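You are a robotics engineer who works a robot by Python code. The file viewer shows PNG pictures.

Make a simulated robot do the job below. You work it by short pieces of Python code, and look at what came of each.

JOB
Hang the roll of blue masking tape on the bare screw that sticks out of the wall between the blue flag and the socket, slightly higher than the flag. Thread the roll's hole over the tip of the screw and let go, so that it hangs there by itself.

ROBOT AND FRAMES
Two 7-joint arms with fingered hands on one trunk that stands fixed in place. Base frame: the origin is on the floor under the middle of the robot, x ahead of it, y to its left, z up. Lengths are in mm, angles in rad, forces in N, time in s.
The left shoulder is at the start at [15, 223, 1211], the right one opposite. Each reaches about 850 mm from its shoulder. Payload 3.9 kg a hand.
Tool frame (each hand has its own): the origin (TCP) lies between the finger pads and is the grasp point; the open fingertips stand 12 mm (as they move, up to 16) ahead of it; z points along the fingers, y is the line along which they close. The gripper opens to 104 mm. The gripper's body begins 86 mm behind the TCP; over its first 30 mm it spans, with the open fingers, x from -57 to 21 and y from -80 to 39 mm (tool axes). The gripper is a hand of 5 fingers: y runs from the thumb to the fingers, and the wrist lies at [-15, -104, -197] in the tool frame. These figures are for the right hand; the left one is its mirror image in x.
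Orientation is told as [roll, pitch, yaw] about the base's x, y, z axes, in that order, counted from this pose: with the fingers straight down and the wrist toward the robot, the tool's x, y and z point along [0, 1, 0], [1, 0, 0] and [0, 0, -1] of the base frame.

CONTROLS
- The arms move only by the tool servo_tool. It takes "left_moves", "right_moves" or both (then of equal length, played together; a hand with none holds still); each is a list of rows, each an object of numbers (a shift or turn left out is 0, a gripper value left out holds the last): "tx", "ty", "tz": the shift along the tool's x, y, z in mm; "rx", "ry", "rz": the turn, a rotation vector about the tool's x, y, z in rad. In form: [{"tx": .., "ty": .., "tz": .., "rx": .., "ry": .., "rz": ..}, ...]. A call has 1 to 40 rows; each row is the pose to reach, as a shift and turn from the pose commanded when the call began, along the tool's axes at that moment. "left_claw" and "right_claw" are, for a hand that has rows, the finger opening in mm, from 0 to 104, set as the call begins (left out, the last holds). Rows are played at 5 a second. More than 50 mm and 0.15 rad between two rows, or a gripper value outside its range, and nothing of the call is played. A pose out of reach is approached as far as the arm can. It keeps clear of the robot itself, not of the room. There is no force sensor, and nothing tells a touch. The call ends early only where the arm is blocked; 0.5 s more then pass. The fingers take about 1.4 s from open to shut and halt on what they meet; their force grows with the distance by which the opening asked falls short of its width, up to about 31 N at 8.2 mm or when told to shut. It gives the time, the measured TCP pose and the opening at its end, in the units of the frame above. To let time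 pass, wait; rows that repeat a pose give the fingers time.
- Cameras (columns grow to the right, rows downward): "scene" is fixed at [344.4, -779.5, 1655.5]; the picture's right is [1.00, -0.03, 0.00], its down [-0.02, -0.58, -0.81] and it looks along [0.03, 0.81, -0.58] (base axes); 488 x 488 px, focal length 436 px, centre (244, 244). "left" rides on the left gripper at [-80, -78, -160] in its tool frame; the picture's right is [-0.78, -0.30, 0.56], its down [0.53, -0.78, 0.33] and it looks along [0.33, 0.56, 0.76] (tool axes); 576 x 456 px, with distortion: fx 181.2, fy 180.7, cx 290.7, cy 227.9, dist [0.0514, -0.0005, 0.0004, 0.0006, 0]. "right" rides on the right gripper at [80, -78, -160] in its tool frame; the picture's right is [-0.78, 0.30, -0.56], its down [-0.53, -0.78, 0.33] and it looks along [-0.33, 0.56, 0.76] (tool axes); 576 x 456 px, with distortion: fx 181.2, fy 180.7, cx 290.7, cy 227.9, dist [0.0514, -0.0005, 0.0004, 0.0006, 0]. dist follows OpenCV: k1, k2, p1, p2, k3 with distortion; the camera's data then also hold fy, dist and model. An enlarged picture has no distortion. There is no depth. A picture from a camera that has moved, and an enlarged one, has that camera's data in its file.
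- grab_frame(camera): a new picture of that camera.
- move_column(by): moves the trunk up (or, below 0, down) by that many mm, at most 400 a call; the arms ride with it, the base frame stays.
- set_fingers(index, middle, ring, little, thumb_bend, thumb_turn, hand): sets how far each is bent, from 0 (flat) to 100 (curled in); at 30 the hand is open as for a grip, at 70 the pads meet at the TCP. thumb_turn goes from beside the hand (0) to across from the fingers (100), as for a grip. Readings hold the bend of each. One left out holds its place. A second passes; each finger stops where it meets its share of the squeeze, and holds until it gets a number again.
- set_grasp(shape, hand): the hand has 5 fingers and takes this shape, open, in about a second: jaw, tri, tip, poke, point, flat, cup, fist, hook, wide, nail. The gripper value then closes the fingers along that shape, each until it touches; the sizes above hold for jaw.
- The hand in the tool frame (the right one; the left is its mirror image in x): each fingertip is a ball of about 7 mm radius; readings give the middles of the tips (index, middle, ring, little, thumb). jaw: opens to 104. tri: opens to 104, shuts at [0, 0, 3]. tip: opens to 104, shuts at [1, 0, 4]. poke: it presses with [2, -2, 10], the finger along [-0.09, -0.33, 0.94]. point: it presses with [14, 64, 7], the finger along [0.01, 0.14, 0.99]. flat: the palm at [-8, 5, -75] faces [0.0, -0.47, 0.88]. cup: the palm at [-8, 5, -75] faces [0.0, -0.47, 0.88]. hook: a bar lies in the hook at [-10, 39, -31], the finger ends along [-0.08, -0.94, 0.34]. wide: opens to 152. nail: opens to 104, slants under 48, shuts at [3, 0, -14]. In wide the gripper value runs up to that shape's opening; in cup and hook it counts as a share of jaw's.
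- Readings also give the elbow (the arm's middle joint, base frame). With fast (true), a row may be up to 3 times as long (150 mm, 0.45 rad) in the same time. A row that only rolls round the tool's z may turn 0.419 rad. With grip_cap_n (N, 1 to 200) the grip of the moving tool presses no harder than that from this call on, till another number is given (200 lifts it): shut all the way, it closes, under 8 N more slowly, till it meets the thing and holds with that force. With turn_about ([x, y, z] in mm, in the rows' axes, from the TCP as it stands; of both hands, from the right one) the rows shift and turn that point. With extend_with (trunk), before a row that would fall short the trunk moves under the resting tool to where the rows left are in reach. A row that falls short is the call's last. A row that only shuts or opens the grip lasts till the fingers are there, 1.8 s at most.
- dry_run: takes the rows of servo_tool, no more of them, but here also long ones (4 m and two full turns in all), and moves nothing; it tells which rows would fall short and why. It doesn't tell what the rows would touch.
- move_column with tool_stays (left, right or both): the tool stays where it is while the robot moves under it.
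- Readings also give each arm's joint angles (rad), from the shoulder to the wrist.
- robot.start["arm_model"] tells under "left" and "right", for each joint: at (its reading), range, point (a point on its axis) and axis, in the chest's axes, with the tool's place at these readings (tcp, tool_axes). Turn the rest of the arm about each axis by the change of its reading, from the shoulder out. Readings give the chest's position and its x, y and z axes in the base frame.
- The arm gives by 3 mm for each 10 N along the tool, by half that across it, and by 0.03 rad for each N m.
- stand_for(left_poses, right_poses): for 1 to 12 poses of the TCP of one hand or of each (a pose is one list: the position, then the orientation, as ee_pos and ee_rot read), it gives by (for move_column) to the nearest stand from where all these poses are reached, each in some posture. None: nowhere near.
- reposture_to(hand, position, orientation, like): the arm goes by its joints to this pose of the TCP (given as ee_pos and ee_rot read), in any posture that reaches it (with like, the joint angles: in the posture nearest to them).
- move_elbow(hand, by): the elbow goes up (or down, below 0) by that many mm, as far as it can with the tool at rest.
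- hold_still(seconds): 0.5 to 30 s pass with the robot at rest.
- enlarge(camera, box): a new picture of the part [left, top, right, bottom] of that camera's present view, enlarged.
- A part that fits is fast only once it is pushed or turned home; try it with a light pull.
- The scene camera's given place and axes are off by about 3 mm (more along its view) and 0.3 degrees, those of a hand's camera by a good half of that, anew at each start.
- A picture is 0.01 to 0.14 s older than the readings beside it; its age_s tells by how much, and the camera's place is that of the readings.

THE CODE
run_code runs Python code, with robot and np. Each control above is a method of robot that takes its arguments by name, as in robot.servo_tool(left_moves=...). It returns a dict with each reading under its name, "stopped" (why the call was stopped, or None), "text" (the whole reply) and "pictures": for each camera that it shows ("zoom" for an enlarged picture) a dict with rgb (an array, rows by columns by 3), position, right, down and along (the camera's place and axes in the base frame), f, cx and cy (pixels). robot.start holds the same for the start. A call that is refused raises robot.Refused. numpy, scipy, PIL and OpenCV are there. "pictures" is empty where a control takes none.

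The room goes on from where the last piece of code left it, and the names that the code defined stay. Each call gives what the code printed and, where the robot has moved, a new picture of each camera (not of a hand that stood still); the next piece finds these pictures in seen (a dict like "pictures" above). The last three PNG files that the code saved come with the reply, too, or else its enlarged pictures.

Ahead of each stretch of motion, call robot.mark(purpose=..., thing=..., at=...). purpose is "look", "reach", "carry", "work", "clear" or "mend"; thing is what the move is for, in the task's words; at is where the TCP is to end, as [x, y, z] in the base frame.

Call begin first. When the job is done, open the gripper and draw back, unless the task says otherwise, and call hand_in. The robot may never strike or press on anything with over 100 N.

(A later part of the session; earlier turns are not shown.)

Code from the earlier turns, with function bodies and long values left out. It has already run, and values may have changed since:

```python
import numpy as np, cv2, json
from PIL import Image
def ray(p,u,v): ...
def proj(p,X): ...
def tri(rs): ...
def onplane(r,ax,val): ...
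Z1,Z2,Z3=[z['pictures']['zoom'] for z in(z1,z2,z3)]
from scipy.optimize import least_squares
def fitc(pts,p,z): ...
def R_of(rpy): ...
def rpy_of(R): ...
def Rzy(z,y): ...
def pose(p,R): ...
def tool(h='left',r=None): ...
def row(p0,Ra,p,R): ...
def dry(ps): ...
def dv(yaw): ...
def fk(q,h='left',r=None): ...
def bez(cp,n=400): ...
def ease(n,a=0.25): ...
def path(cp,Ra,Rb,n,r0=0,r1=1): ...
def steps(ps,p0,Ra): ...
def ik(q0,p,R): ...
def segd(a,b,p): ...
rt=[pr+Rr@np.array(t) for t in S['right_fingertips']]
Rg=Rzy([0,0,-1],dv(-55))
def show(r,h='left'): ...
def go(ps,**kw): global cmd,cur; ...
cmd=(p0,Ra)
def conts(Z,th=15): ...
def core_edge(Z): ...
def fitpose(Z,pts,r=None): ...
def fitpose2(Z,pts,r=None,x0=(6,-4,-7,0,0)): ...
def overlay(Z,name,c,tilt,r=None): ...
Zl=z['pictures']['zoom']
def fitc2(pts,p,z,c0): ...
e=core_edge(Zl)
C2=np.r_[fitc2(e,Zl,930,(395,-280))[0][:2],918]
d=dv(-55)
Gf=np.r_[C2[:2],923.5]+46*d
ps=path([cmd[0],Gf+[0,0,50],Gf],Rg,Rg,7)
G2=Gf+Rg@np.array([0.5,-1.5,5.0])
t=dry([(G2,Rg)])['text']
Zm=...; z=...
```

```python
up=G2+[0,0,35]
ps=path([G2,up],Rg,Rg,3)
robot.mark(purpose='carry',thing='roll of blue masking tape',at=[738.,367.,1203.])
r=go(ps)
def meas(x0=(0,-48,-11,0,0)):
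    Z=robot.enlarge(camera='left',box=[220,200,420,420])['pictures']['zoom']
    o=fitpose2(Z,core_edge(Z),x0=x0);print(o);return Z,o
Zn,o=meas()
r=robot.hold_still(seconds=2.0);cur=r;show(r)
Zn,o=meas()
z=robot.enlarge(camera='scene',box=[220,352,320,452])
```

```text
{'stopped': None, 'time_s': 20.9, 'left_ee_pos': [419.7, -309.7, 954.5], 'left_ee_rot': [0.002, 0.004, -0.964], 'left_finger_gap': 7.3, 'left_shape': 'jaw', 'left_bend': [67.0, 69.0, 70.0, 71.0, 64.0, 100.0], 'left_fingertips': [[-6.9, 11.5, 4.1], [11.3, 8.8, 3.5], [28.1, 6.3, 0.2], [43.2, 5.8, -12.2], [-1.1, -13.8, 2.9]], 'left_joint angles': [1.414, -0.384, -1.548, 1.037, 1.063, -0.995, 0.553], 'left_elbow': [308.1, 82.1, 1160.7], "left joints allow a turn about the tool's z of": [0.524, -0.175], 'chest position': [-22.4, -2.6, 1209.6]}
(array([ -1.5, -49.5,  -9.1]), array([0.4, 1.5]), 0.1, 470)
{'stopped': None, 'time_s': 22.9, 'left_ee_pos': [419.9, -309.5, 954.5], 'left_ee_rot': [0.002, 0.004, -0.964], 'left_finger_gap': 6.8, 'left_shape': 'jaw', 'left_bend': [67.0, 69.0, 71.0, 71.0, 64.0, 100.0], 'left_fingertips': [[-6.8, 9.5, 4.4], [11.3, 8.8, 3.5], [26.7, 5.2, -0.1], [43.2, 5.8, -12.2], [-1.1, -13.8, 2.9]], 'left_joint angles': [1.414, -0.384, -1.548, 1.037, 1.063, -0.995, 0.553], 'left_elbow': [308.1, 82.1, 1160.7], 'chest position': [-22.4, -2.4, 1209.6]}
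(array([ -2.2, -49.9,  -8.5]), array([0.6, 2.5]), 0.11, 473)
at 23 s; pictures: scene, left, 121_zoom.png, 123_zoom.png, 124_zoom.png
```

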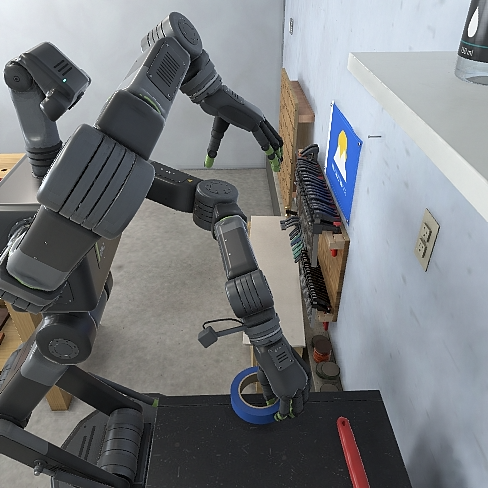

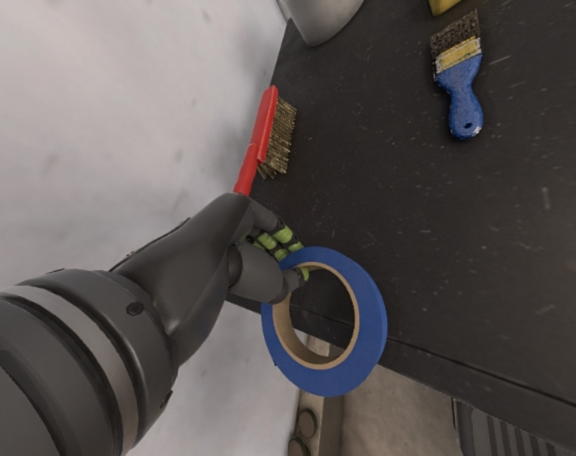

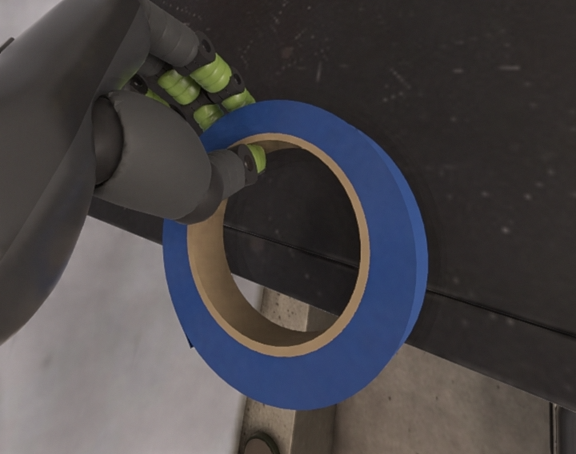

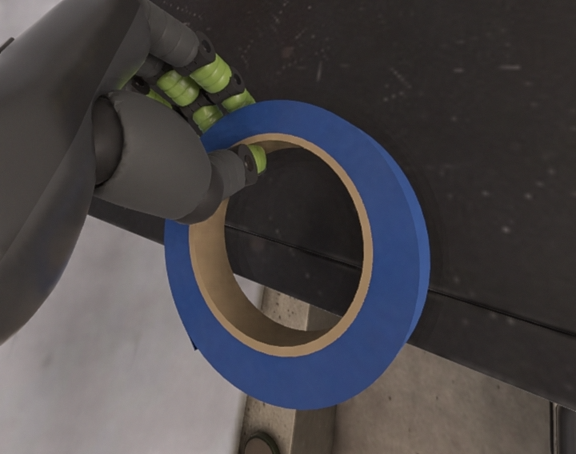

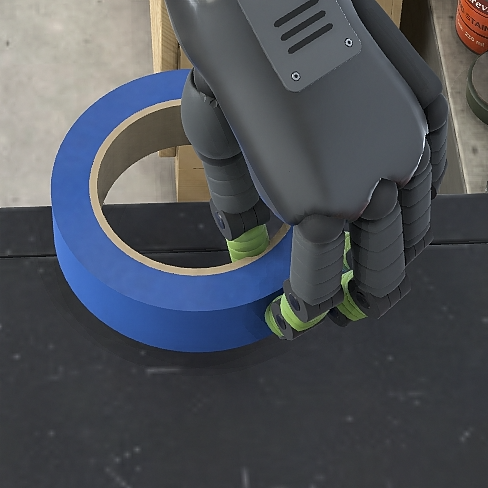

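```python
SH=np.array([719.4,327.1,1212.8])
cT=np.array([-2.2,-49.9,-8.5])
def Rw(ang):
    a=np.radians(ang);return Rzy([1,0,0],[0,np.sin(a),np.cos(a)])
def rollpts(p,R,c=cT):
    a=np.linspace(0,2*np.pi,36)[:,None]
    ring=np.c_[np.cos(a),np.sin(a),0*a]*55
    return p+np.vstack([c+ring,c+ring+[0,0,24]])@R.T
p0,Ra=cmd
for ang in(45,60,75):
    Rf=Rw(ang)
    ctr=np.array([645,SH[1],SH[2]-15])
    pf=ctr-Rf@cT
    ps=path([p0,p0+[0,15,110],[480,100,1130],pf-[70,20,10],pf],Ra,Rf,30,0.04,0.92)
    print(ang,pf,steps(ps,p0,Ra))
    q=np.array(cur['left_joint angles']);md=1e9;mt=1e9
    for i,(p,R) in enumerate(ps):
        q=ik(q,p,R);a,_,pts=fk(q);cam=p+R@[-80,-78,-160]
        md=min(md,min(min(segd(pts[3],pts[5],t),segd(pts[5],p,t),segd(pts[1],pts[3],t),np.linalg.norm(cam-t)) for t in rt))
        X=rollpts(p,R);m=X[:,1]<-225
        if m.any(): mt=min(mt,X[m,2].min()-906)
        if i%3==2 and ang==60: print(p,pts[3],pts[5],np.round(q,1),round(np.linalg.norm(a-p),1))
    print('right hand',md,'table',mt)
    print(dry(ps+[(pf+[85,0,0],Rf),(pf+[85,0,-20],Rf)])['text'][:300])
```

```text
45 [ 653.5  363.9 1231.5] (np.float64(33.43577655859299), 0.10559972374882726)
right hand 125.89477083819116 table 36.876094618978414
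every row is in reach
left fingertips at the last pose, as now bent (base frame): [[742.0, 365.0, 1225.0], [742.0, 377.0, 1211.0], [738.0, 386.0, 1197.0], [726.0, 398.0, 1186.0], [741.0, 352.0, 1203.0]]
60 [ 653.5  371.4 1220.8] (np.float64(33.5835108023347), 0.11349008113134602)
[ 422.5 -297.6  979.1] [ 317.5   94.2 1170.4] [ 375.  -203.4 1176.4] [ 1.5 -0.3 -1.5  1.1  1.1 -1.   0.6] 0.0
[ 430.9 -244.3 1021. ] [ 339.1  169.4 1173.4] [ 351.6 -132.5 1197.8] [ 1.5 -0.1 -1.5  1.5  0.8 -1.1  0.9] 0.0
[ 447.6 -155.4 1061.1] [ 336.1  267.1 1150.3] [ 320.9  -31.9 1198. ] [ 1.4  0.2 -1.4  1.9  0.5 -1.2  1.2] 0.0
[ 468.   -62.1 1093.1] [ 304.2  350.1 1119.7] [ 298.8   53.6 1182.6] [ 1.3  0.5 -1.3  2.2  0.2 -1.3  1.5] 0.0
[ 491.7   31.6 1121.3] [ 255.2  414.6 1096.3] [ 290.6  120.7 1161.9] [ 1.1  0.7 -1.3  2.3 -0.1 -1.2  1.7] 0.0
[ 519.1  124.9 1147.7] [ 209.4  455.  1086.3] [ 300.4  171.5 1143.6] [ 1.   0.9 -1.1  2.3 -0.4 -1.2  1.9] 0.0
[ 551.7  216.7 1173.3] [ 185.9  470.8 1082.9] [ 331.6  209.8 1133.8] [ 0.9  0.9 -1.   2.2 -0.6 -1.3  2.2] 0.0
[ 591.9  303.4 1198.3] [ 191.7  463.9 1077.6] [ 386.5  239.3 1137.1] [ 0.9  0.9 -0.9  2.  -0.6 -1.3  2.5] 0.0
[ 630.5  356.9 1215.3] [ 202.7  459.4 1084.6] [ 433.3  273.8 1150.1] [ 0.9  0.9 -0.9  1.8 -0.6 -1.3  2.5] 0.0
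[ 653.5  371.4 1220.8] [ 211.7  454.7 1089.3] [ 456.3  288.4 1155.7] [ 1.   0.8 -0.9  1.7 -0.6 -1.2  2.6] 0.0
right hand 127.85828946037539 table 36.897367554882635
every row is in reach
left fingertips at the last pose, as now bent (base frame): [[742.0, 376.0, 1213.0], [742.0, 384.0, 1197.0], [738.0, 388.0, 1181.0], [726.0, 397.0, 1168.0], [741.0, 358.0, 1196.0]]
75 [ 653.5  375.9 1208.6] (np.float64(33.612195483243404), 0.12177745803182291)
right hand 129.95709988650853 table 36.90149394949981
every row is in reach
left fingertips at the last pose, as now bent (base frame): [[742.0, 383.0, 1199.0], [742.0, 386.0, 1181.0], [738.0, 387.0, 1165.0], [726.0, 392.0, 1150.0], [741.0, 361.0, 1187.0]]
at 23 s; pictures: scene
```

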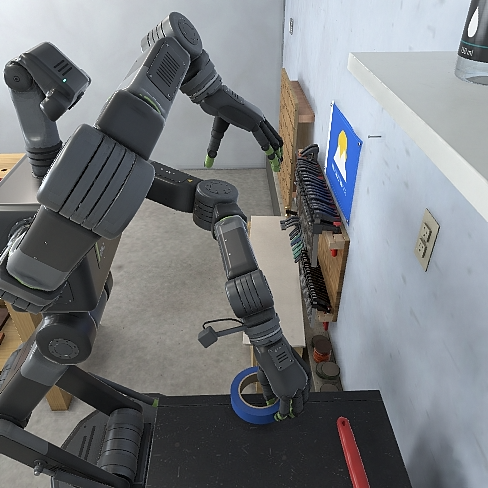

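```python
Rf=Rw(55)
ctr=np.array([645,SH[1],SH[2]-15]);pf=ctr-Rf@cT
ps=path([p0,p0+[0,15,110],[490,100,1120],pf-[70,20,10],pf],Ra,Rf,29,0.04,0.92)
print(steps(ps,p0,Ra))
t=dry(ps)['text'];print(t[:60])
if t.startswith('every row'):
    robot.mark(purpose='carry',thing='roll of blue masking tape',at=[738.,float(pf[1]),float(pf[2]-18)])
    r=go(ps)
    Zo,o=meas(x0=(0,-50,-8,0,0.04))
    z=robot.enlarge(camera='scene',box=[315,100,395,180]);Zp=z['pictures']['zoom']
```

```text
(np.float64(34.62559103281694), 0.11463072761973327)
every row is in reach
left fingertips at the last pose, as n
{'stopped': None, 'time_s': 29.7, 'left_ee_pos': [653.7, 368.3, 1225.5], 'left_ee_rot': [-1.575, -0.613, 1.571], 'left_finger_gap': 6.2, 'left_shape': 'jaw', 'left_bend': [67.0, 69.0, 71.0, 71.0, 64.0, 100.0], 'left_fingertips': [[-5.2, 10.5, 3.6], [11.8, 9.4, 3.4], [28.3, 5.3, 0.0], [43.2, 5.8, -12.2], [1.0, -14.6, 3.4]], 'left_joint angles': [1.044, 0.874, -0.979, 1.689, -0.637, -1.194, 2.566], 'left_elbow': [210.4, 461.2, 1104.8], "left joints allow a turn about the tool's z of": [2.967, -4.363], 'chest position': [-23.4, 1.3, 1209.0]}
Traceback (most recent call last):
  File "code27", line 10, in <module>
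    Zo,o=meas(x0=(0,-50,-8,0,0.04))
         ~~~~^^^^^^^^^^^^^^^^^^^^^^
  File "code25", line 8, in meas
    o=fitpose2(Z,core_edge(Z),x0=x0);print(o);return Z,o
  File "code18", line 4, in fitpose2
    rs=[ray(Z,*q) for q in pts];o=R.T@(rs[0][0]-p);D=np.array([R.T@d for _,d in rs])
                                       ~~^^^
IndexError: list index out of range
at 30 s; pictures: scene, left, 132_zoom.png
```

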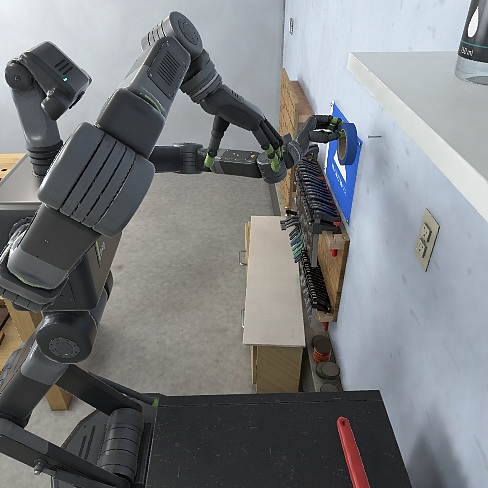

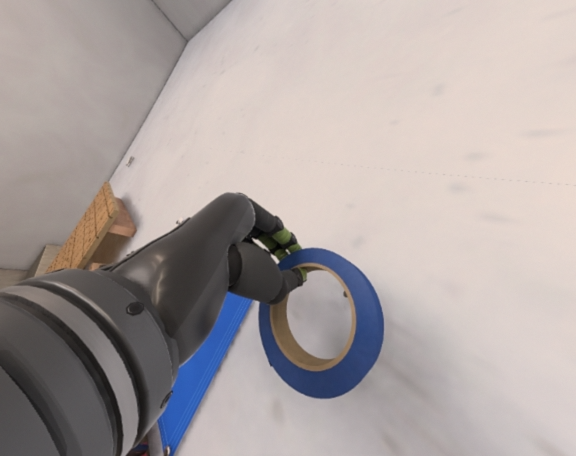

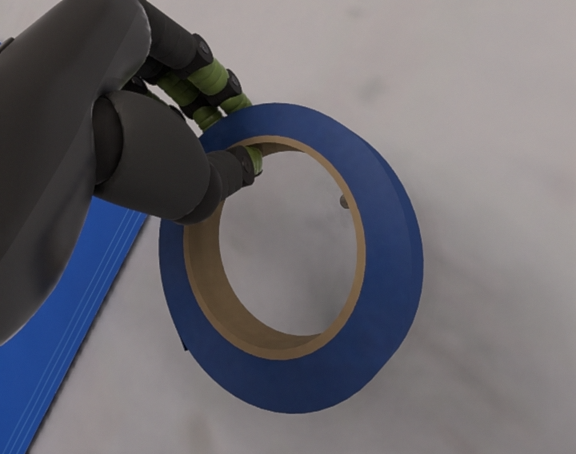

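```python
def core_edge(Z):
    im=Z['rgb'].astype(float);s=im.sum(2)+1
    br=(im[...,2]-im[...,0])/s
    blue=(br>0.05).astype(np.uint8)
    tan=((br<-0.11)&(im[...,0]>im[...,1]+6)&(im[...,0]>70)).astype(np.uint8)
    cs,h=cv2.findContours(blue,cv2.RETR_LIST,cv2.CHAIN_APPROX_NONE)
    pts=np.vstack([c[:,0,:] for c in cs if len(c)>100])
    td=cv2.dilate(tan,np.ones((7,7),np.uint8))
    return pts[td[pts[:,1],pts[:,0]]>0].astype(float)+0.5
Zo,o=meas(x0=(0,-50,-8,0,0.04))
Zq=robot.enlarge(camera='left',box=[310,266,382,322])['pictures']['zoom']
Zp=robot.enlarge(camera='scene',box=[312,98,392,178])['pictures']['zoom']
print(proj(Zq,SH),proj(Zp,SH))
overlay(Zp,'o1.png',o[0],o[1]);Image.fromarray(Zp['rgb']).save('o2.png');Image.fromarray(Zq['rgb']).save('o3.png')
```

```text
(array([ -1.2, -48.4,  -9.9]), array([1.6, 0.6]), 0.1, 497)
[[278.1 269.9]] [[351.4 231.2]]
at 30 s; pictures: o1.png, o2.png, o3.png
```

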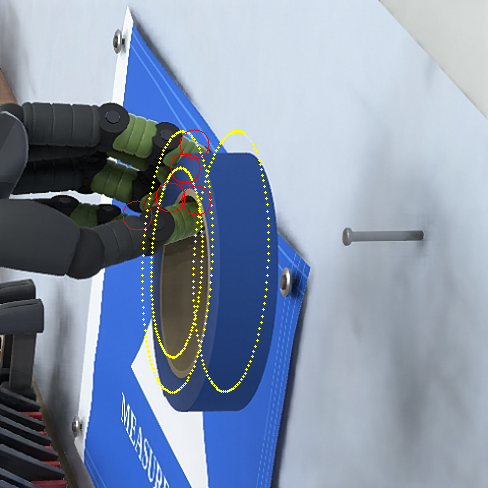

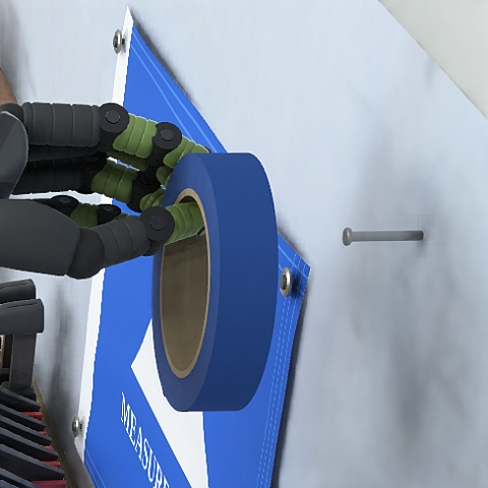

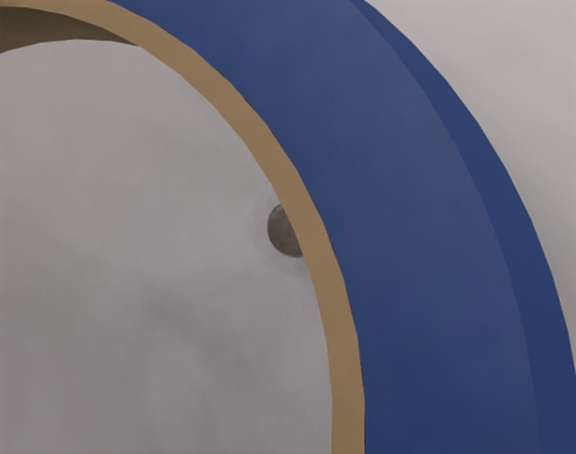

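```python
print('hand views',tri([ray(Zq,294,230),ray(Z3,292,250)]))
for du,dvv in((8,20),(7,21),(9,19)):
    print('head',tri([ray(Zq,294,230),ray(Z3,292,250),ray(Zp,347-du,237-dvv)]),tri([ray(Zq,294,230),ray(Zp,347-du,237-dvv)]),
      'base',tri([ray(Z3,277,205),ray(Zp,423-du,235.5-dvv)]))
SH2=tri([ray(Zq,294,230),ray(Z3,292,250),ray(Zp,347-8,237-20)])[0]
print('tip, neck, base at the head y',[onplane(ray(Zp,u-8,v-20),1,SH2[1]) for u,v in((343,237),(353,237),(423,235.5))])
p,R=tool();print('roll near-face centre',p+R@o[0],'normal',np.round(R@np.r_[np.radians(o[1]),1],3).tolist())
print('roll width from scene',onplane(ray(Zp,219-8,260-20),1,275),onplane(ray(Zp,276-8,260-20),1,275))
```

```text
hand views (array([ 716.8,  326.1, 1219.2]), [0.7, 0.7])
head (array([ 713.1,  325.1, 1220.4]), [0.9, 1.7, 1.0]) (array([ 712.3,  325.5, 1219.9]), [0.1, 0.1]) base (array([ 745.6,  323.5, 1221.7]), [0.9, 0.9])
head (array([ 713.4,  325.2, 1220.5]), [1.0, 1.5, 0.8]) (array([ 712.8,  325.7, 1220. ]), [0.3, 0.3]) base (array([ 745.8,  323.6, 1221.9]), [0.6, 0.6])
head (array([ 712.9,  324.9, 1220.3]), [0.9, 1.9, 1.3]) (array([ 711.8,  325.3, 1219.8]), [0.2, 0.2]) base (array([ 745.4,  323.5, 1221.5]), [1.2, 1.2])
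tip, neck, base at the head y [array([ 710.4,  325.1, 1220.2]), array([ 714.8,  325.1, 1220.1]), array([ 745.6,  325.1, 1220.4])]
roll near-face centre [ 643.8  328.  1198.6] normal [1.0, 0.022, -0.013]
roll width from scene [ 643.   275.  1230.5] [ 667.1  275.  1230.2]
at 30 s; pictures: none, as the robot has not moved
```

```python
p0,Ra=cmd
offs=[(6,-0.5,0),(18,-1.5,0),(33,-2.2,0),(48,-2.6,0),(60,-2.6,-0.5),(68,-2.6,-2),(73,-2.6,-5),(74.5,-2.6,-9),(74.5,-2.6,-12),(74.5,-2.6,-13)]
ps=[(p0+np.array(a),Rf) for a in offs]
robot.mark(purpose='carry',thing='roll of blue masking tape',at=[float(a) for a in ps[-1][0]])
r=go(ps)
Zo,o=meas(x0=(-1,-48,-10,0.02,0.01))
p,R=tool();print('roll near-face centre',p+R@o[0],'normal',np.round(R@np.r_[np.radians(o[1]),1],3).tolist())
Zq=robot.enlarge(camera='left',box=[290,250,390,330])['pictures']['zoom']
Zp=robot.enlarge(camera='scene',box=[332,108,412,188])['pictures']['zoom']
print(proj(Zq,[712.8,325.4,1220.2]))
```

```text
{'stopped': None, 'time_s': 32.0, 'left_ee_pos': [728.7, 366.1, 1212.5], 'left_ee_rot': [-1.575, -0.613, 1.569], 'left_finger_gap': 6.2, 'left_shape': 'jaw', 'left_bend': [67.0, 69.0, 71.0, 71.0, 64.0, 100.0], 'left_fingertips': [[-5.2, 10.5, 3.6], [11.8, 9.4, 3.4], [27.8, 5.8, 0.4], [43.2, 5.8, -12.2], [1.0, -14.6, 3.4]], 'left_joint angles': [1.143, 0.689, -1.028, 1.318, -0.728, -1.042, 2.676], 'left_elbow': [257.8, 418.5, 1105.5], "left joints allow a turn about the tool's z of": [3.142, -4.189], 'chest position': [-22.7, 0.1, 1211.0]}
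(array([ -1.8, -47.8,  -9.9]), array([1.7, 0.5]), 0.1, 498)
roll near-face centre [ 718.8  326.  1186.4] normal [1.0, 0.02, -0.016]
[[190.8 138.1]]
at 32 s; pictures: scene, left, 138_zoom.png, 139_zoom.png, 140_zoom.png
```

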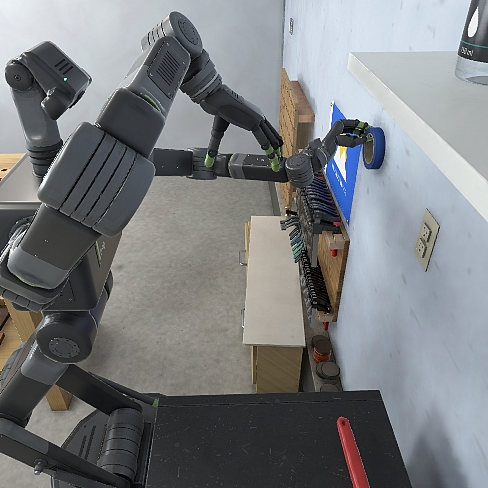

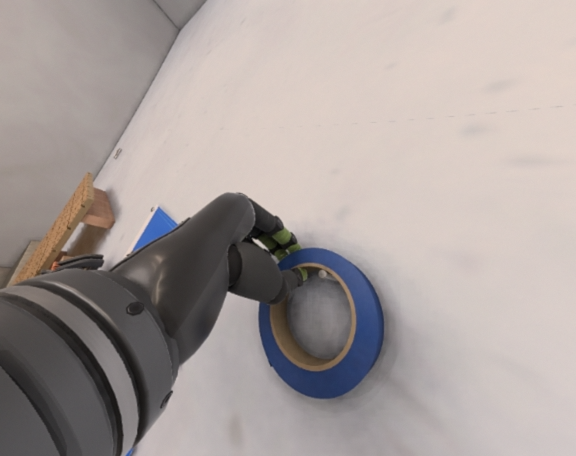

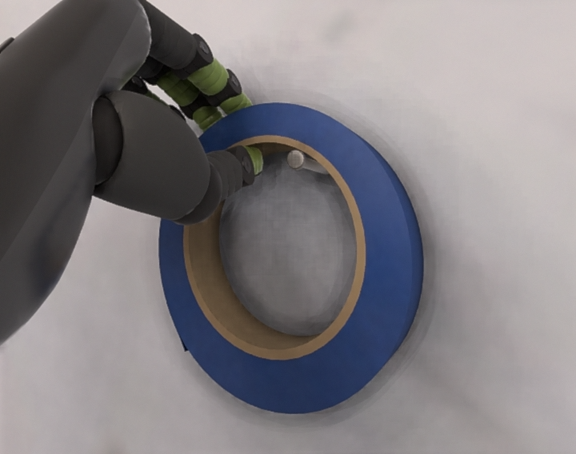

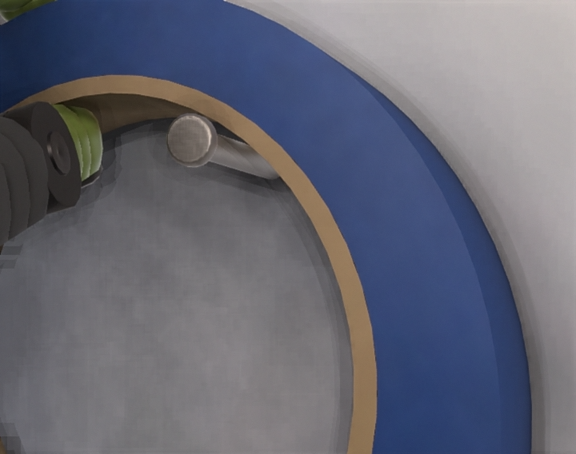

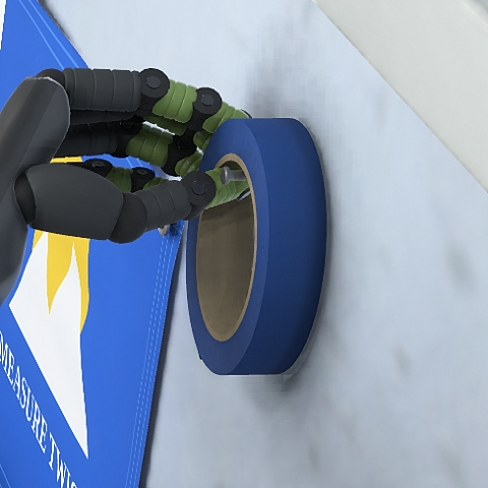

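```python
pr_=cmd[0]+np.array([0,-0.3,-1.4])
robot.mark(purpose='clear',thing='roll of blue masking tape',at=[float(pr_[0]-130),float(pr_[1]),float(pr_[2])])
r=go([(pr_,Rf)]*4,left_claw=44)
Zo,o=meas(x0=(-1,-48,-10,0.02,0.01))
p,R=tool();print('roll near-face centre',p+R@o[0],'normal',np.round(R@np.r_[np.radians(o[1]),1],3).tolist())
Zp=robot.enlarge(camera='scene',box=[332,108,412,188])['pictures']['zoom']
```

```text
{'stopped': None, 'time_s': 33.3, 'left_ee_pos': [727.6, 364.6, 1210.5], 'left_ee_rot': [-1.575, -0.613, 1.571], 'left_finger_gap': 38.6, 'left_shape': 'jaw', 'left_bend': [53.0, 54.0, 54.0, 55.0, 55.0, 100.0], 'left_fingertips': [[-5.8, 27.8, 4.2], [12.0, 28.0, 3.8], [28.1, 29.1, 0.5], [43.4, 29.4, -12.0], [-0.2, -29.7, 3.1]], 'left_joint angles': [1.14, 0.688, -1.026, 1.319, -0.73, -1.045, 2.676], 'left_elbow': [258.8, 418.4, 1106.6], "left joints allow a turn about the tool's z of": [3.142, -4.189], 'chest position': [-22.8, 0.0, 1211.0]}
(array([ -0.8, -47.7,  -8.2]), array([1.8, 1.4]), 0.11, 504)
roll near-face centre [ 719.4  325.1 1183.7] normal [1.0, 0.036, -0.008]
at 33 s; pictures: scene, left, 143_zoom.png, 144_zoom.png
```

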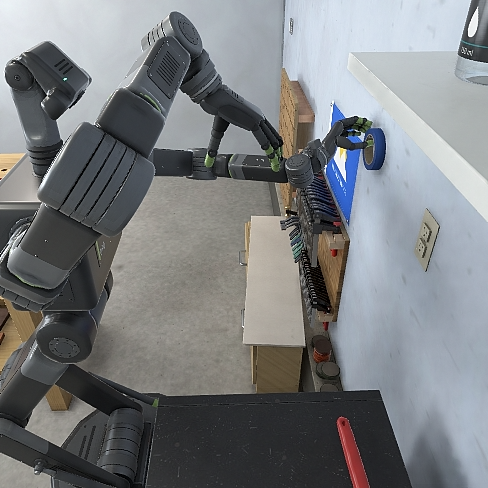

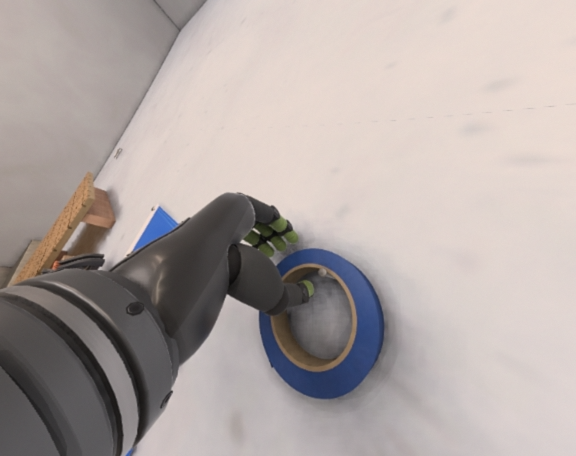

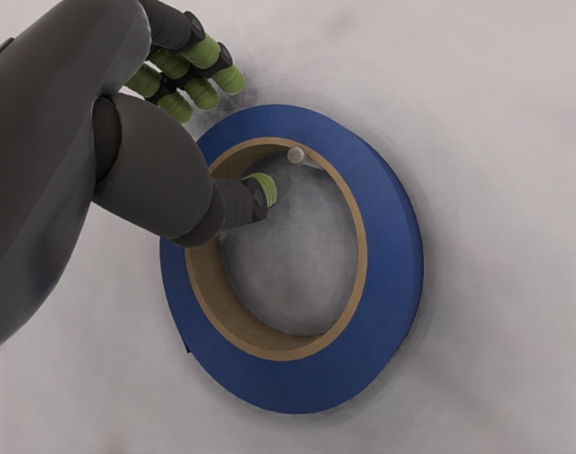

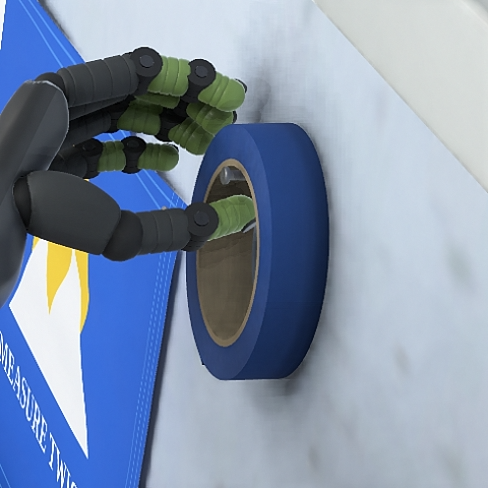

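```python
end=pr_+np.array([-140,0,0])
robot.mark(purpose='clear',thing='roll of blue masking tape',at=[float(a) for a in end])
r=go(path([pr_,end],Rf,Rf,8))
Zq=robot.enlarge(camera='left',box=[270,255,410,365])['pictures']['zoom']
p,R=tool();x0=np.r_[R.T@(np.array([719.4,325.1,1183.7])-p),0.03,0.02]
o=fitpose2(Zq,core_edge(Zq),x0=x0);print(o)
print('roll near-face centre',p+R@o[0],'normal',np.round(R@np.r_[np.radians(o[1]),1],3).tolist())
Zp=robot.enlarge(camera='scene',box=[332,108,412,188])['pictures']['zoom']
```

```text
{'stopped': None, 'time_s': 35.9, 'left_ee_pos': [587.1, 365.8, 1210.0], 'left_ee_rot': [-1.575, -0.613, 1.571], 'left_finger_gap': 41.6, 'left_shape': 'jaw', 'left_bend': [53.0, 53.0, 53.0, 53.0, 55.0, 100.0], 'left_fingertips': [[-5.9, 29.5, 4.0], [11.8, 29.1, 3.3], [28.2, 30.4, 0.0], [41.8, 31.3, -12.4], [-0.2, -29.7, 3.1]], 'left_joint angles': [0.93, 1.016, -0.974, 1.95, -0.639, -1.332, 2.578], 'left_elbow': [169.1, 491.9, 1100.9], "left joints allow a turn about the tool's z of": [2.269, -2.618], 'chest position': [-22.9, 1.7, 1210.6]}
(array([ -2.2, -49.6, 129.1]), array([1.8, 1.2]), 0.09, 714)
roll near-face centre [ 716.2  323.7 1183.7] normal [1.0, 0.033, -0.009]
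at 36 s; pictures: scene, left, 147_zoom.png, 148_zoom.png
```

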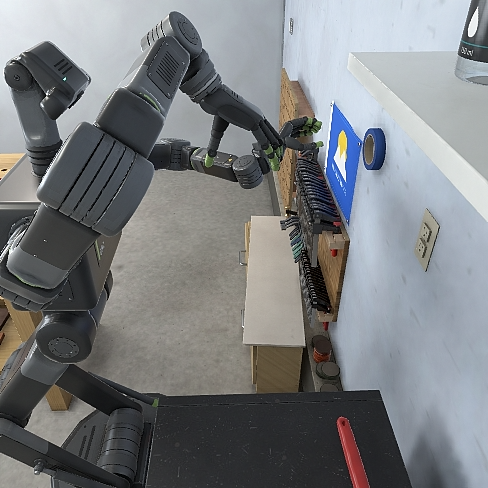

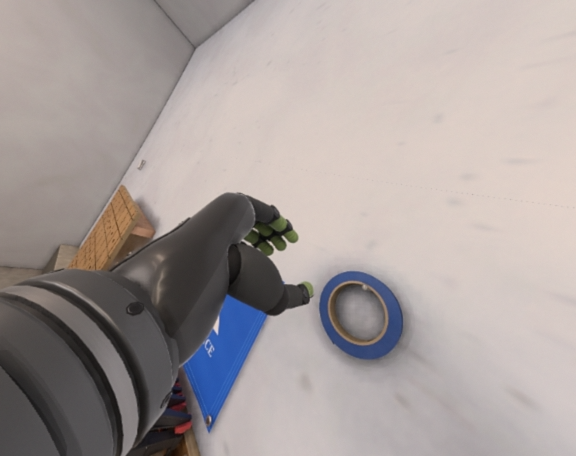

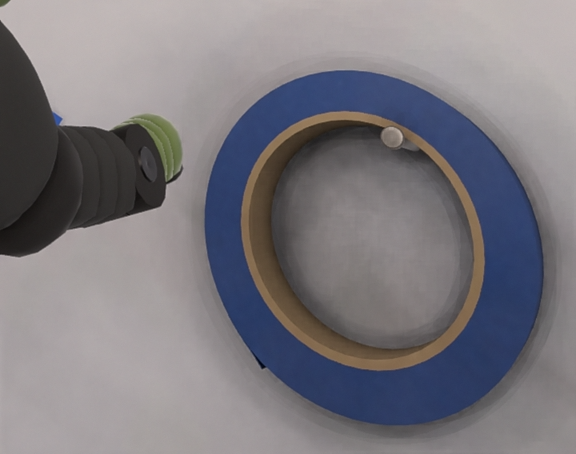

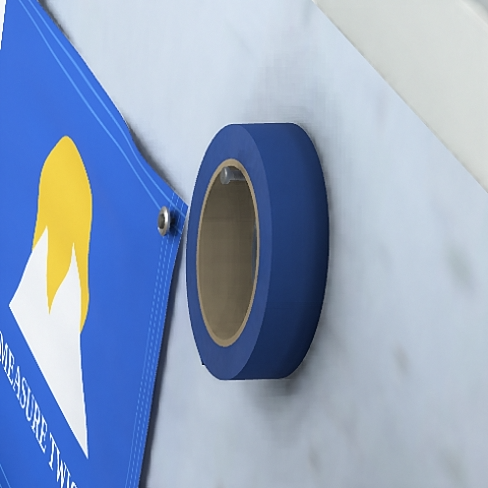

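Request:
hand_in()

```text
Handed in.
```

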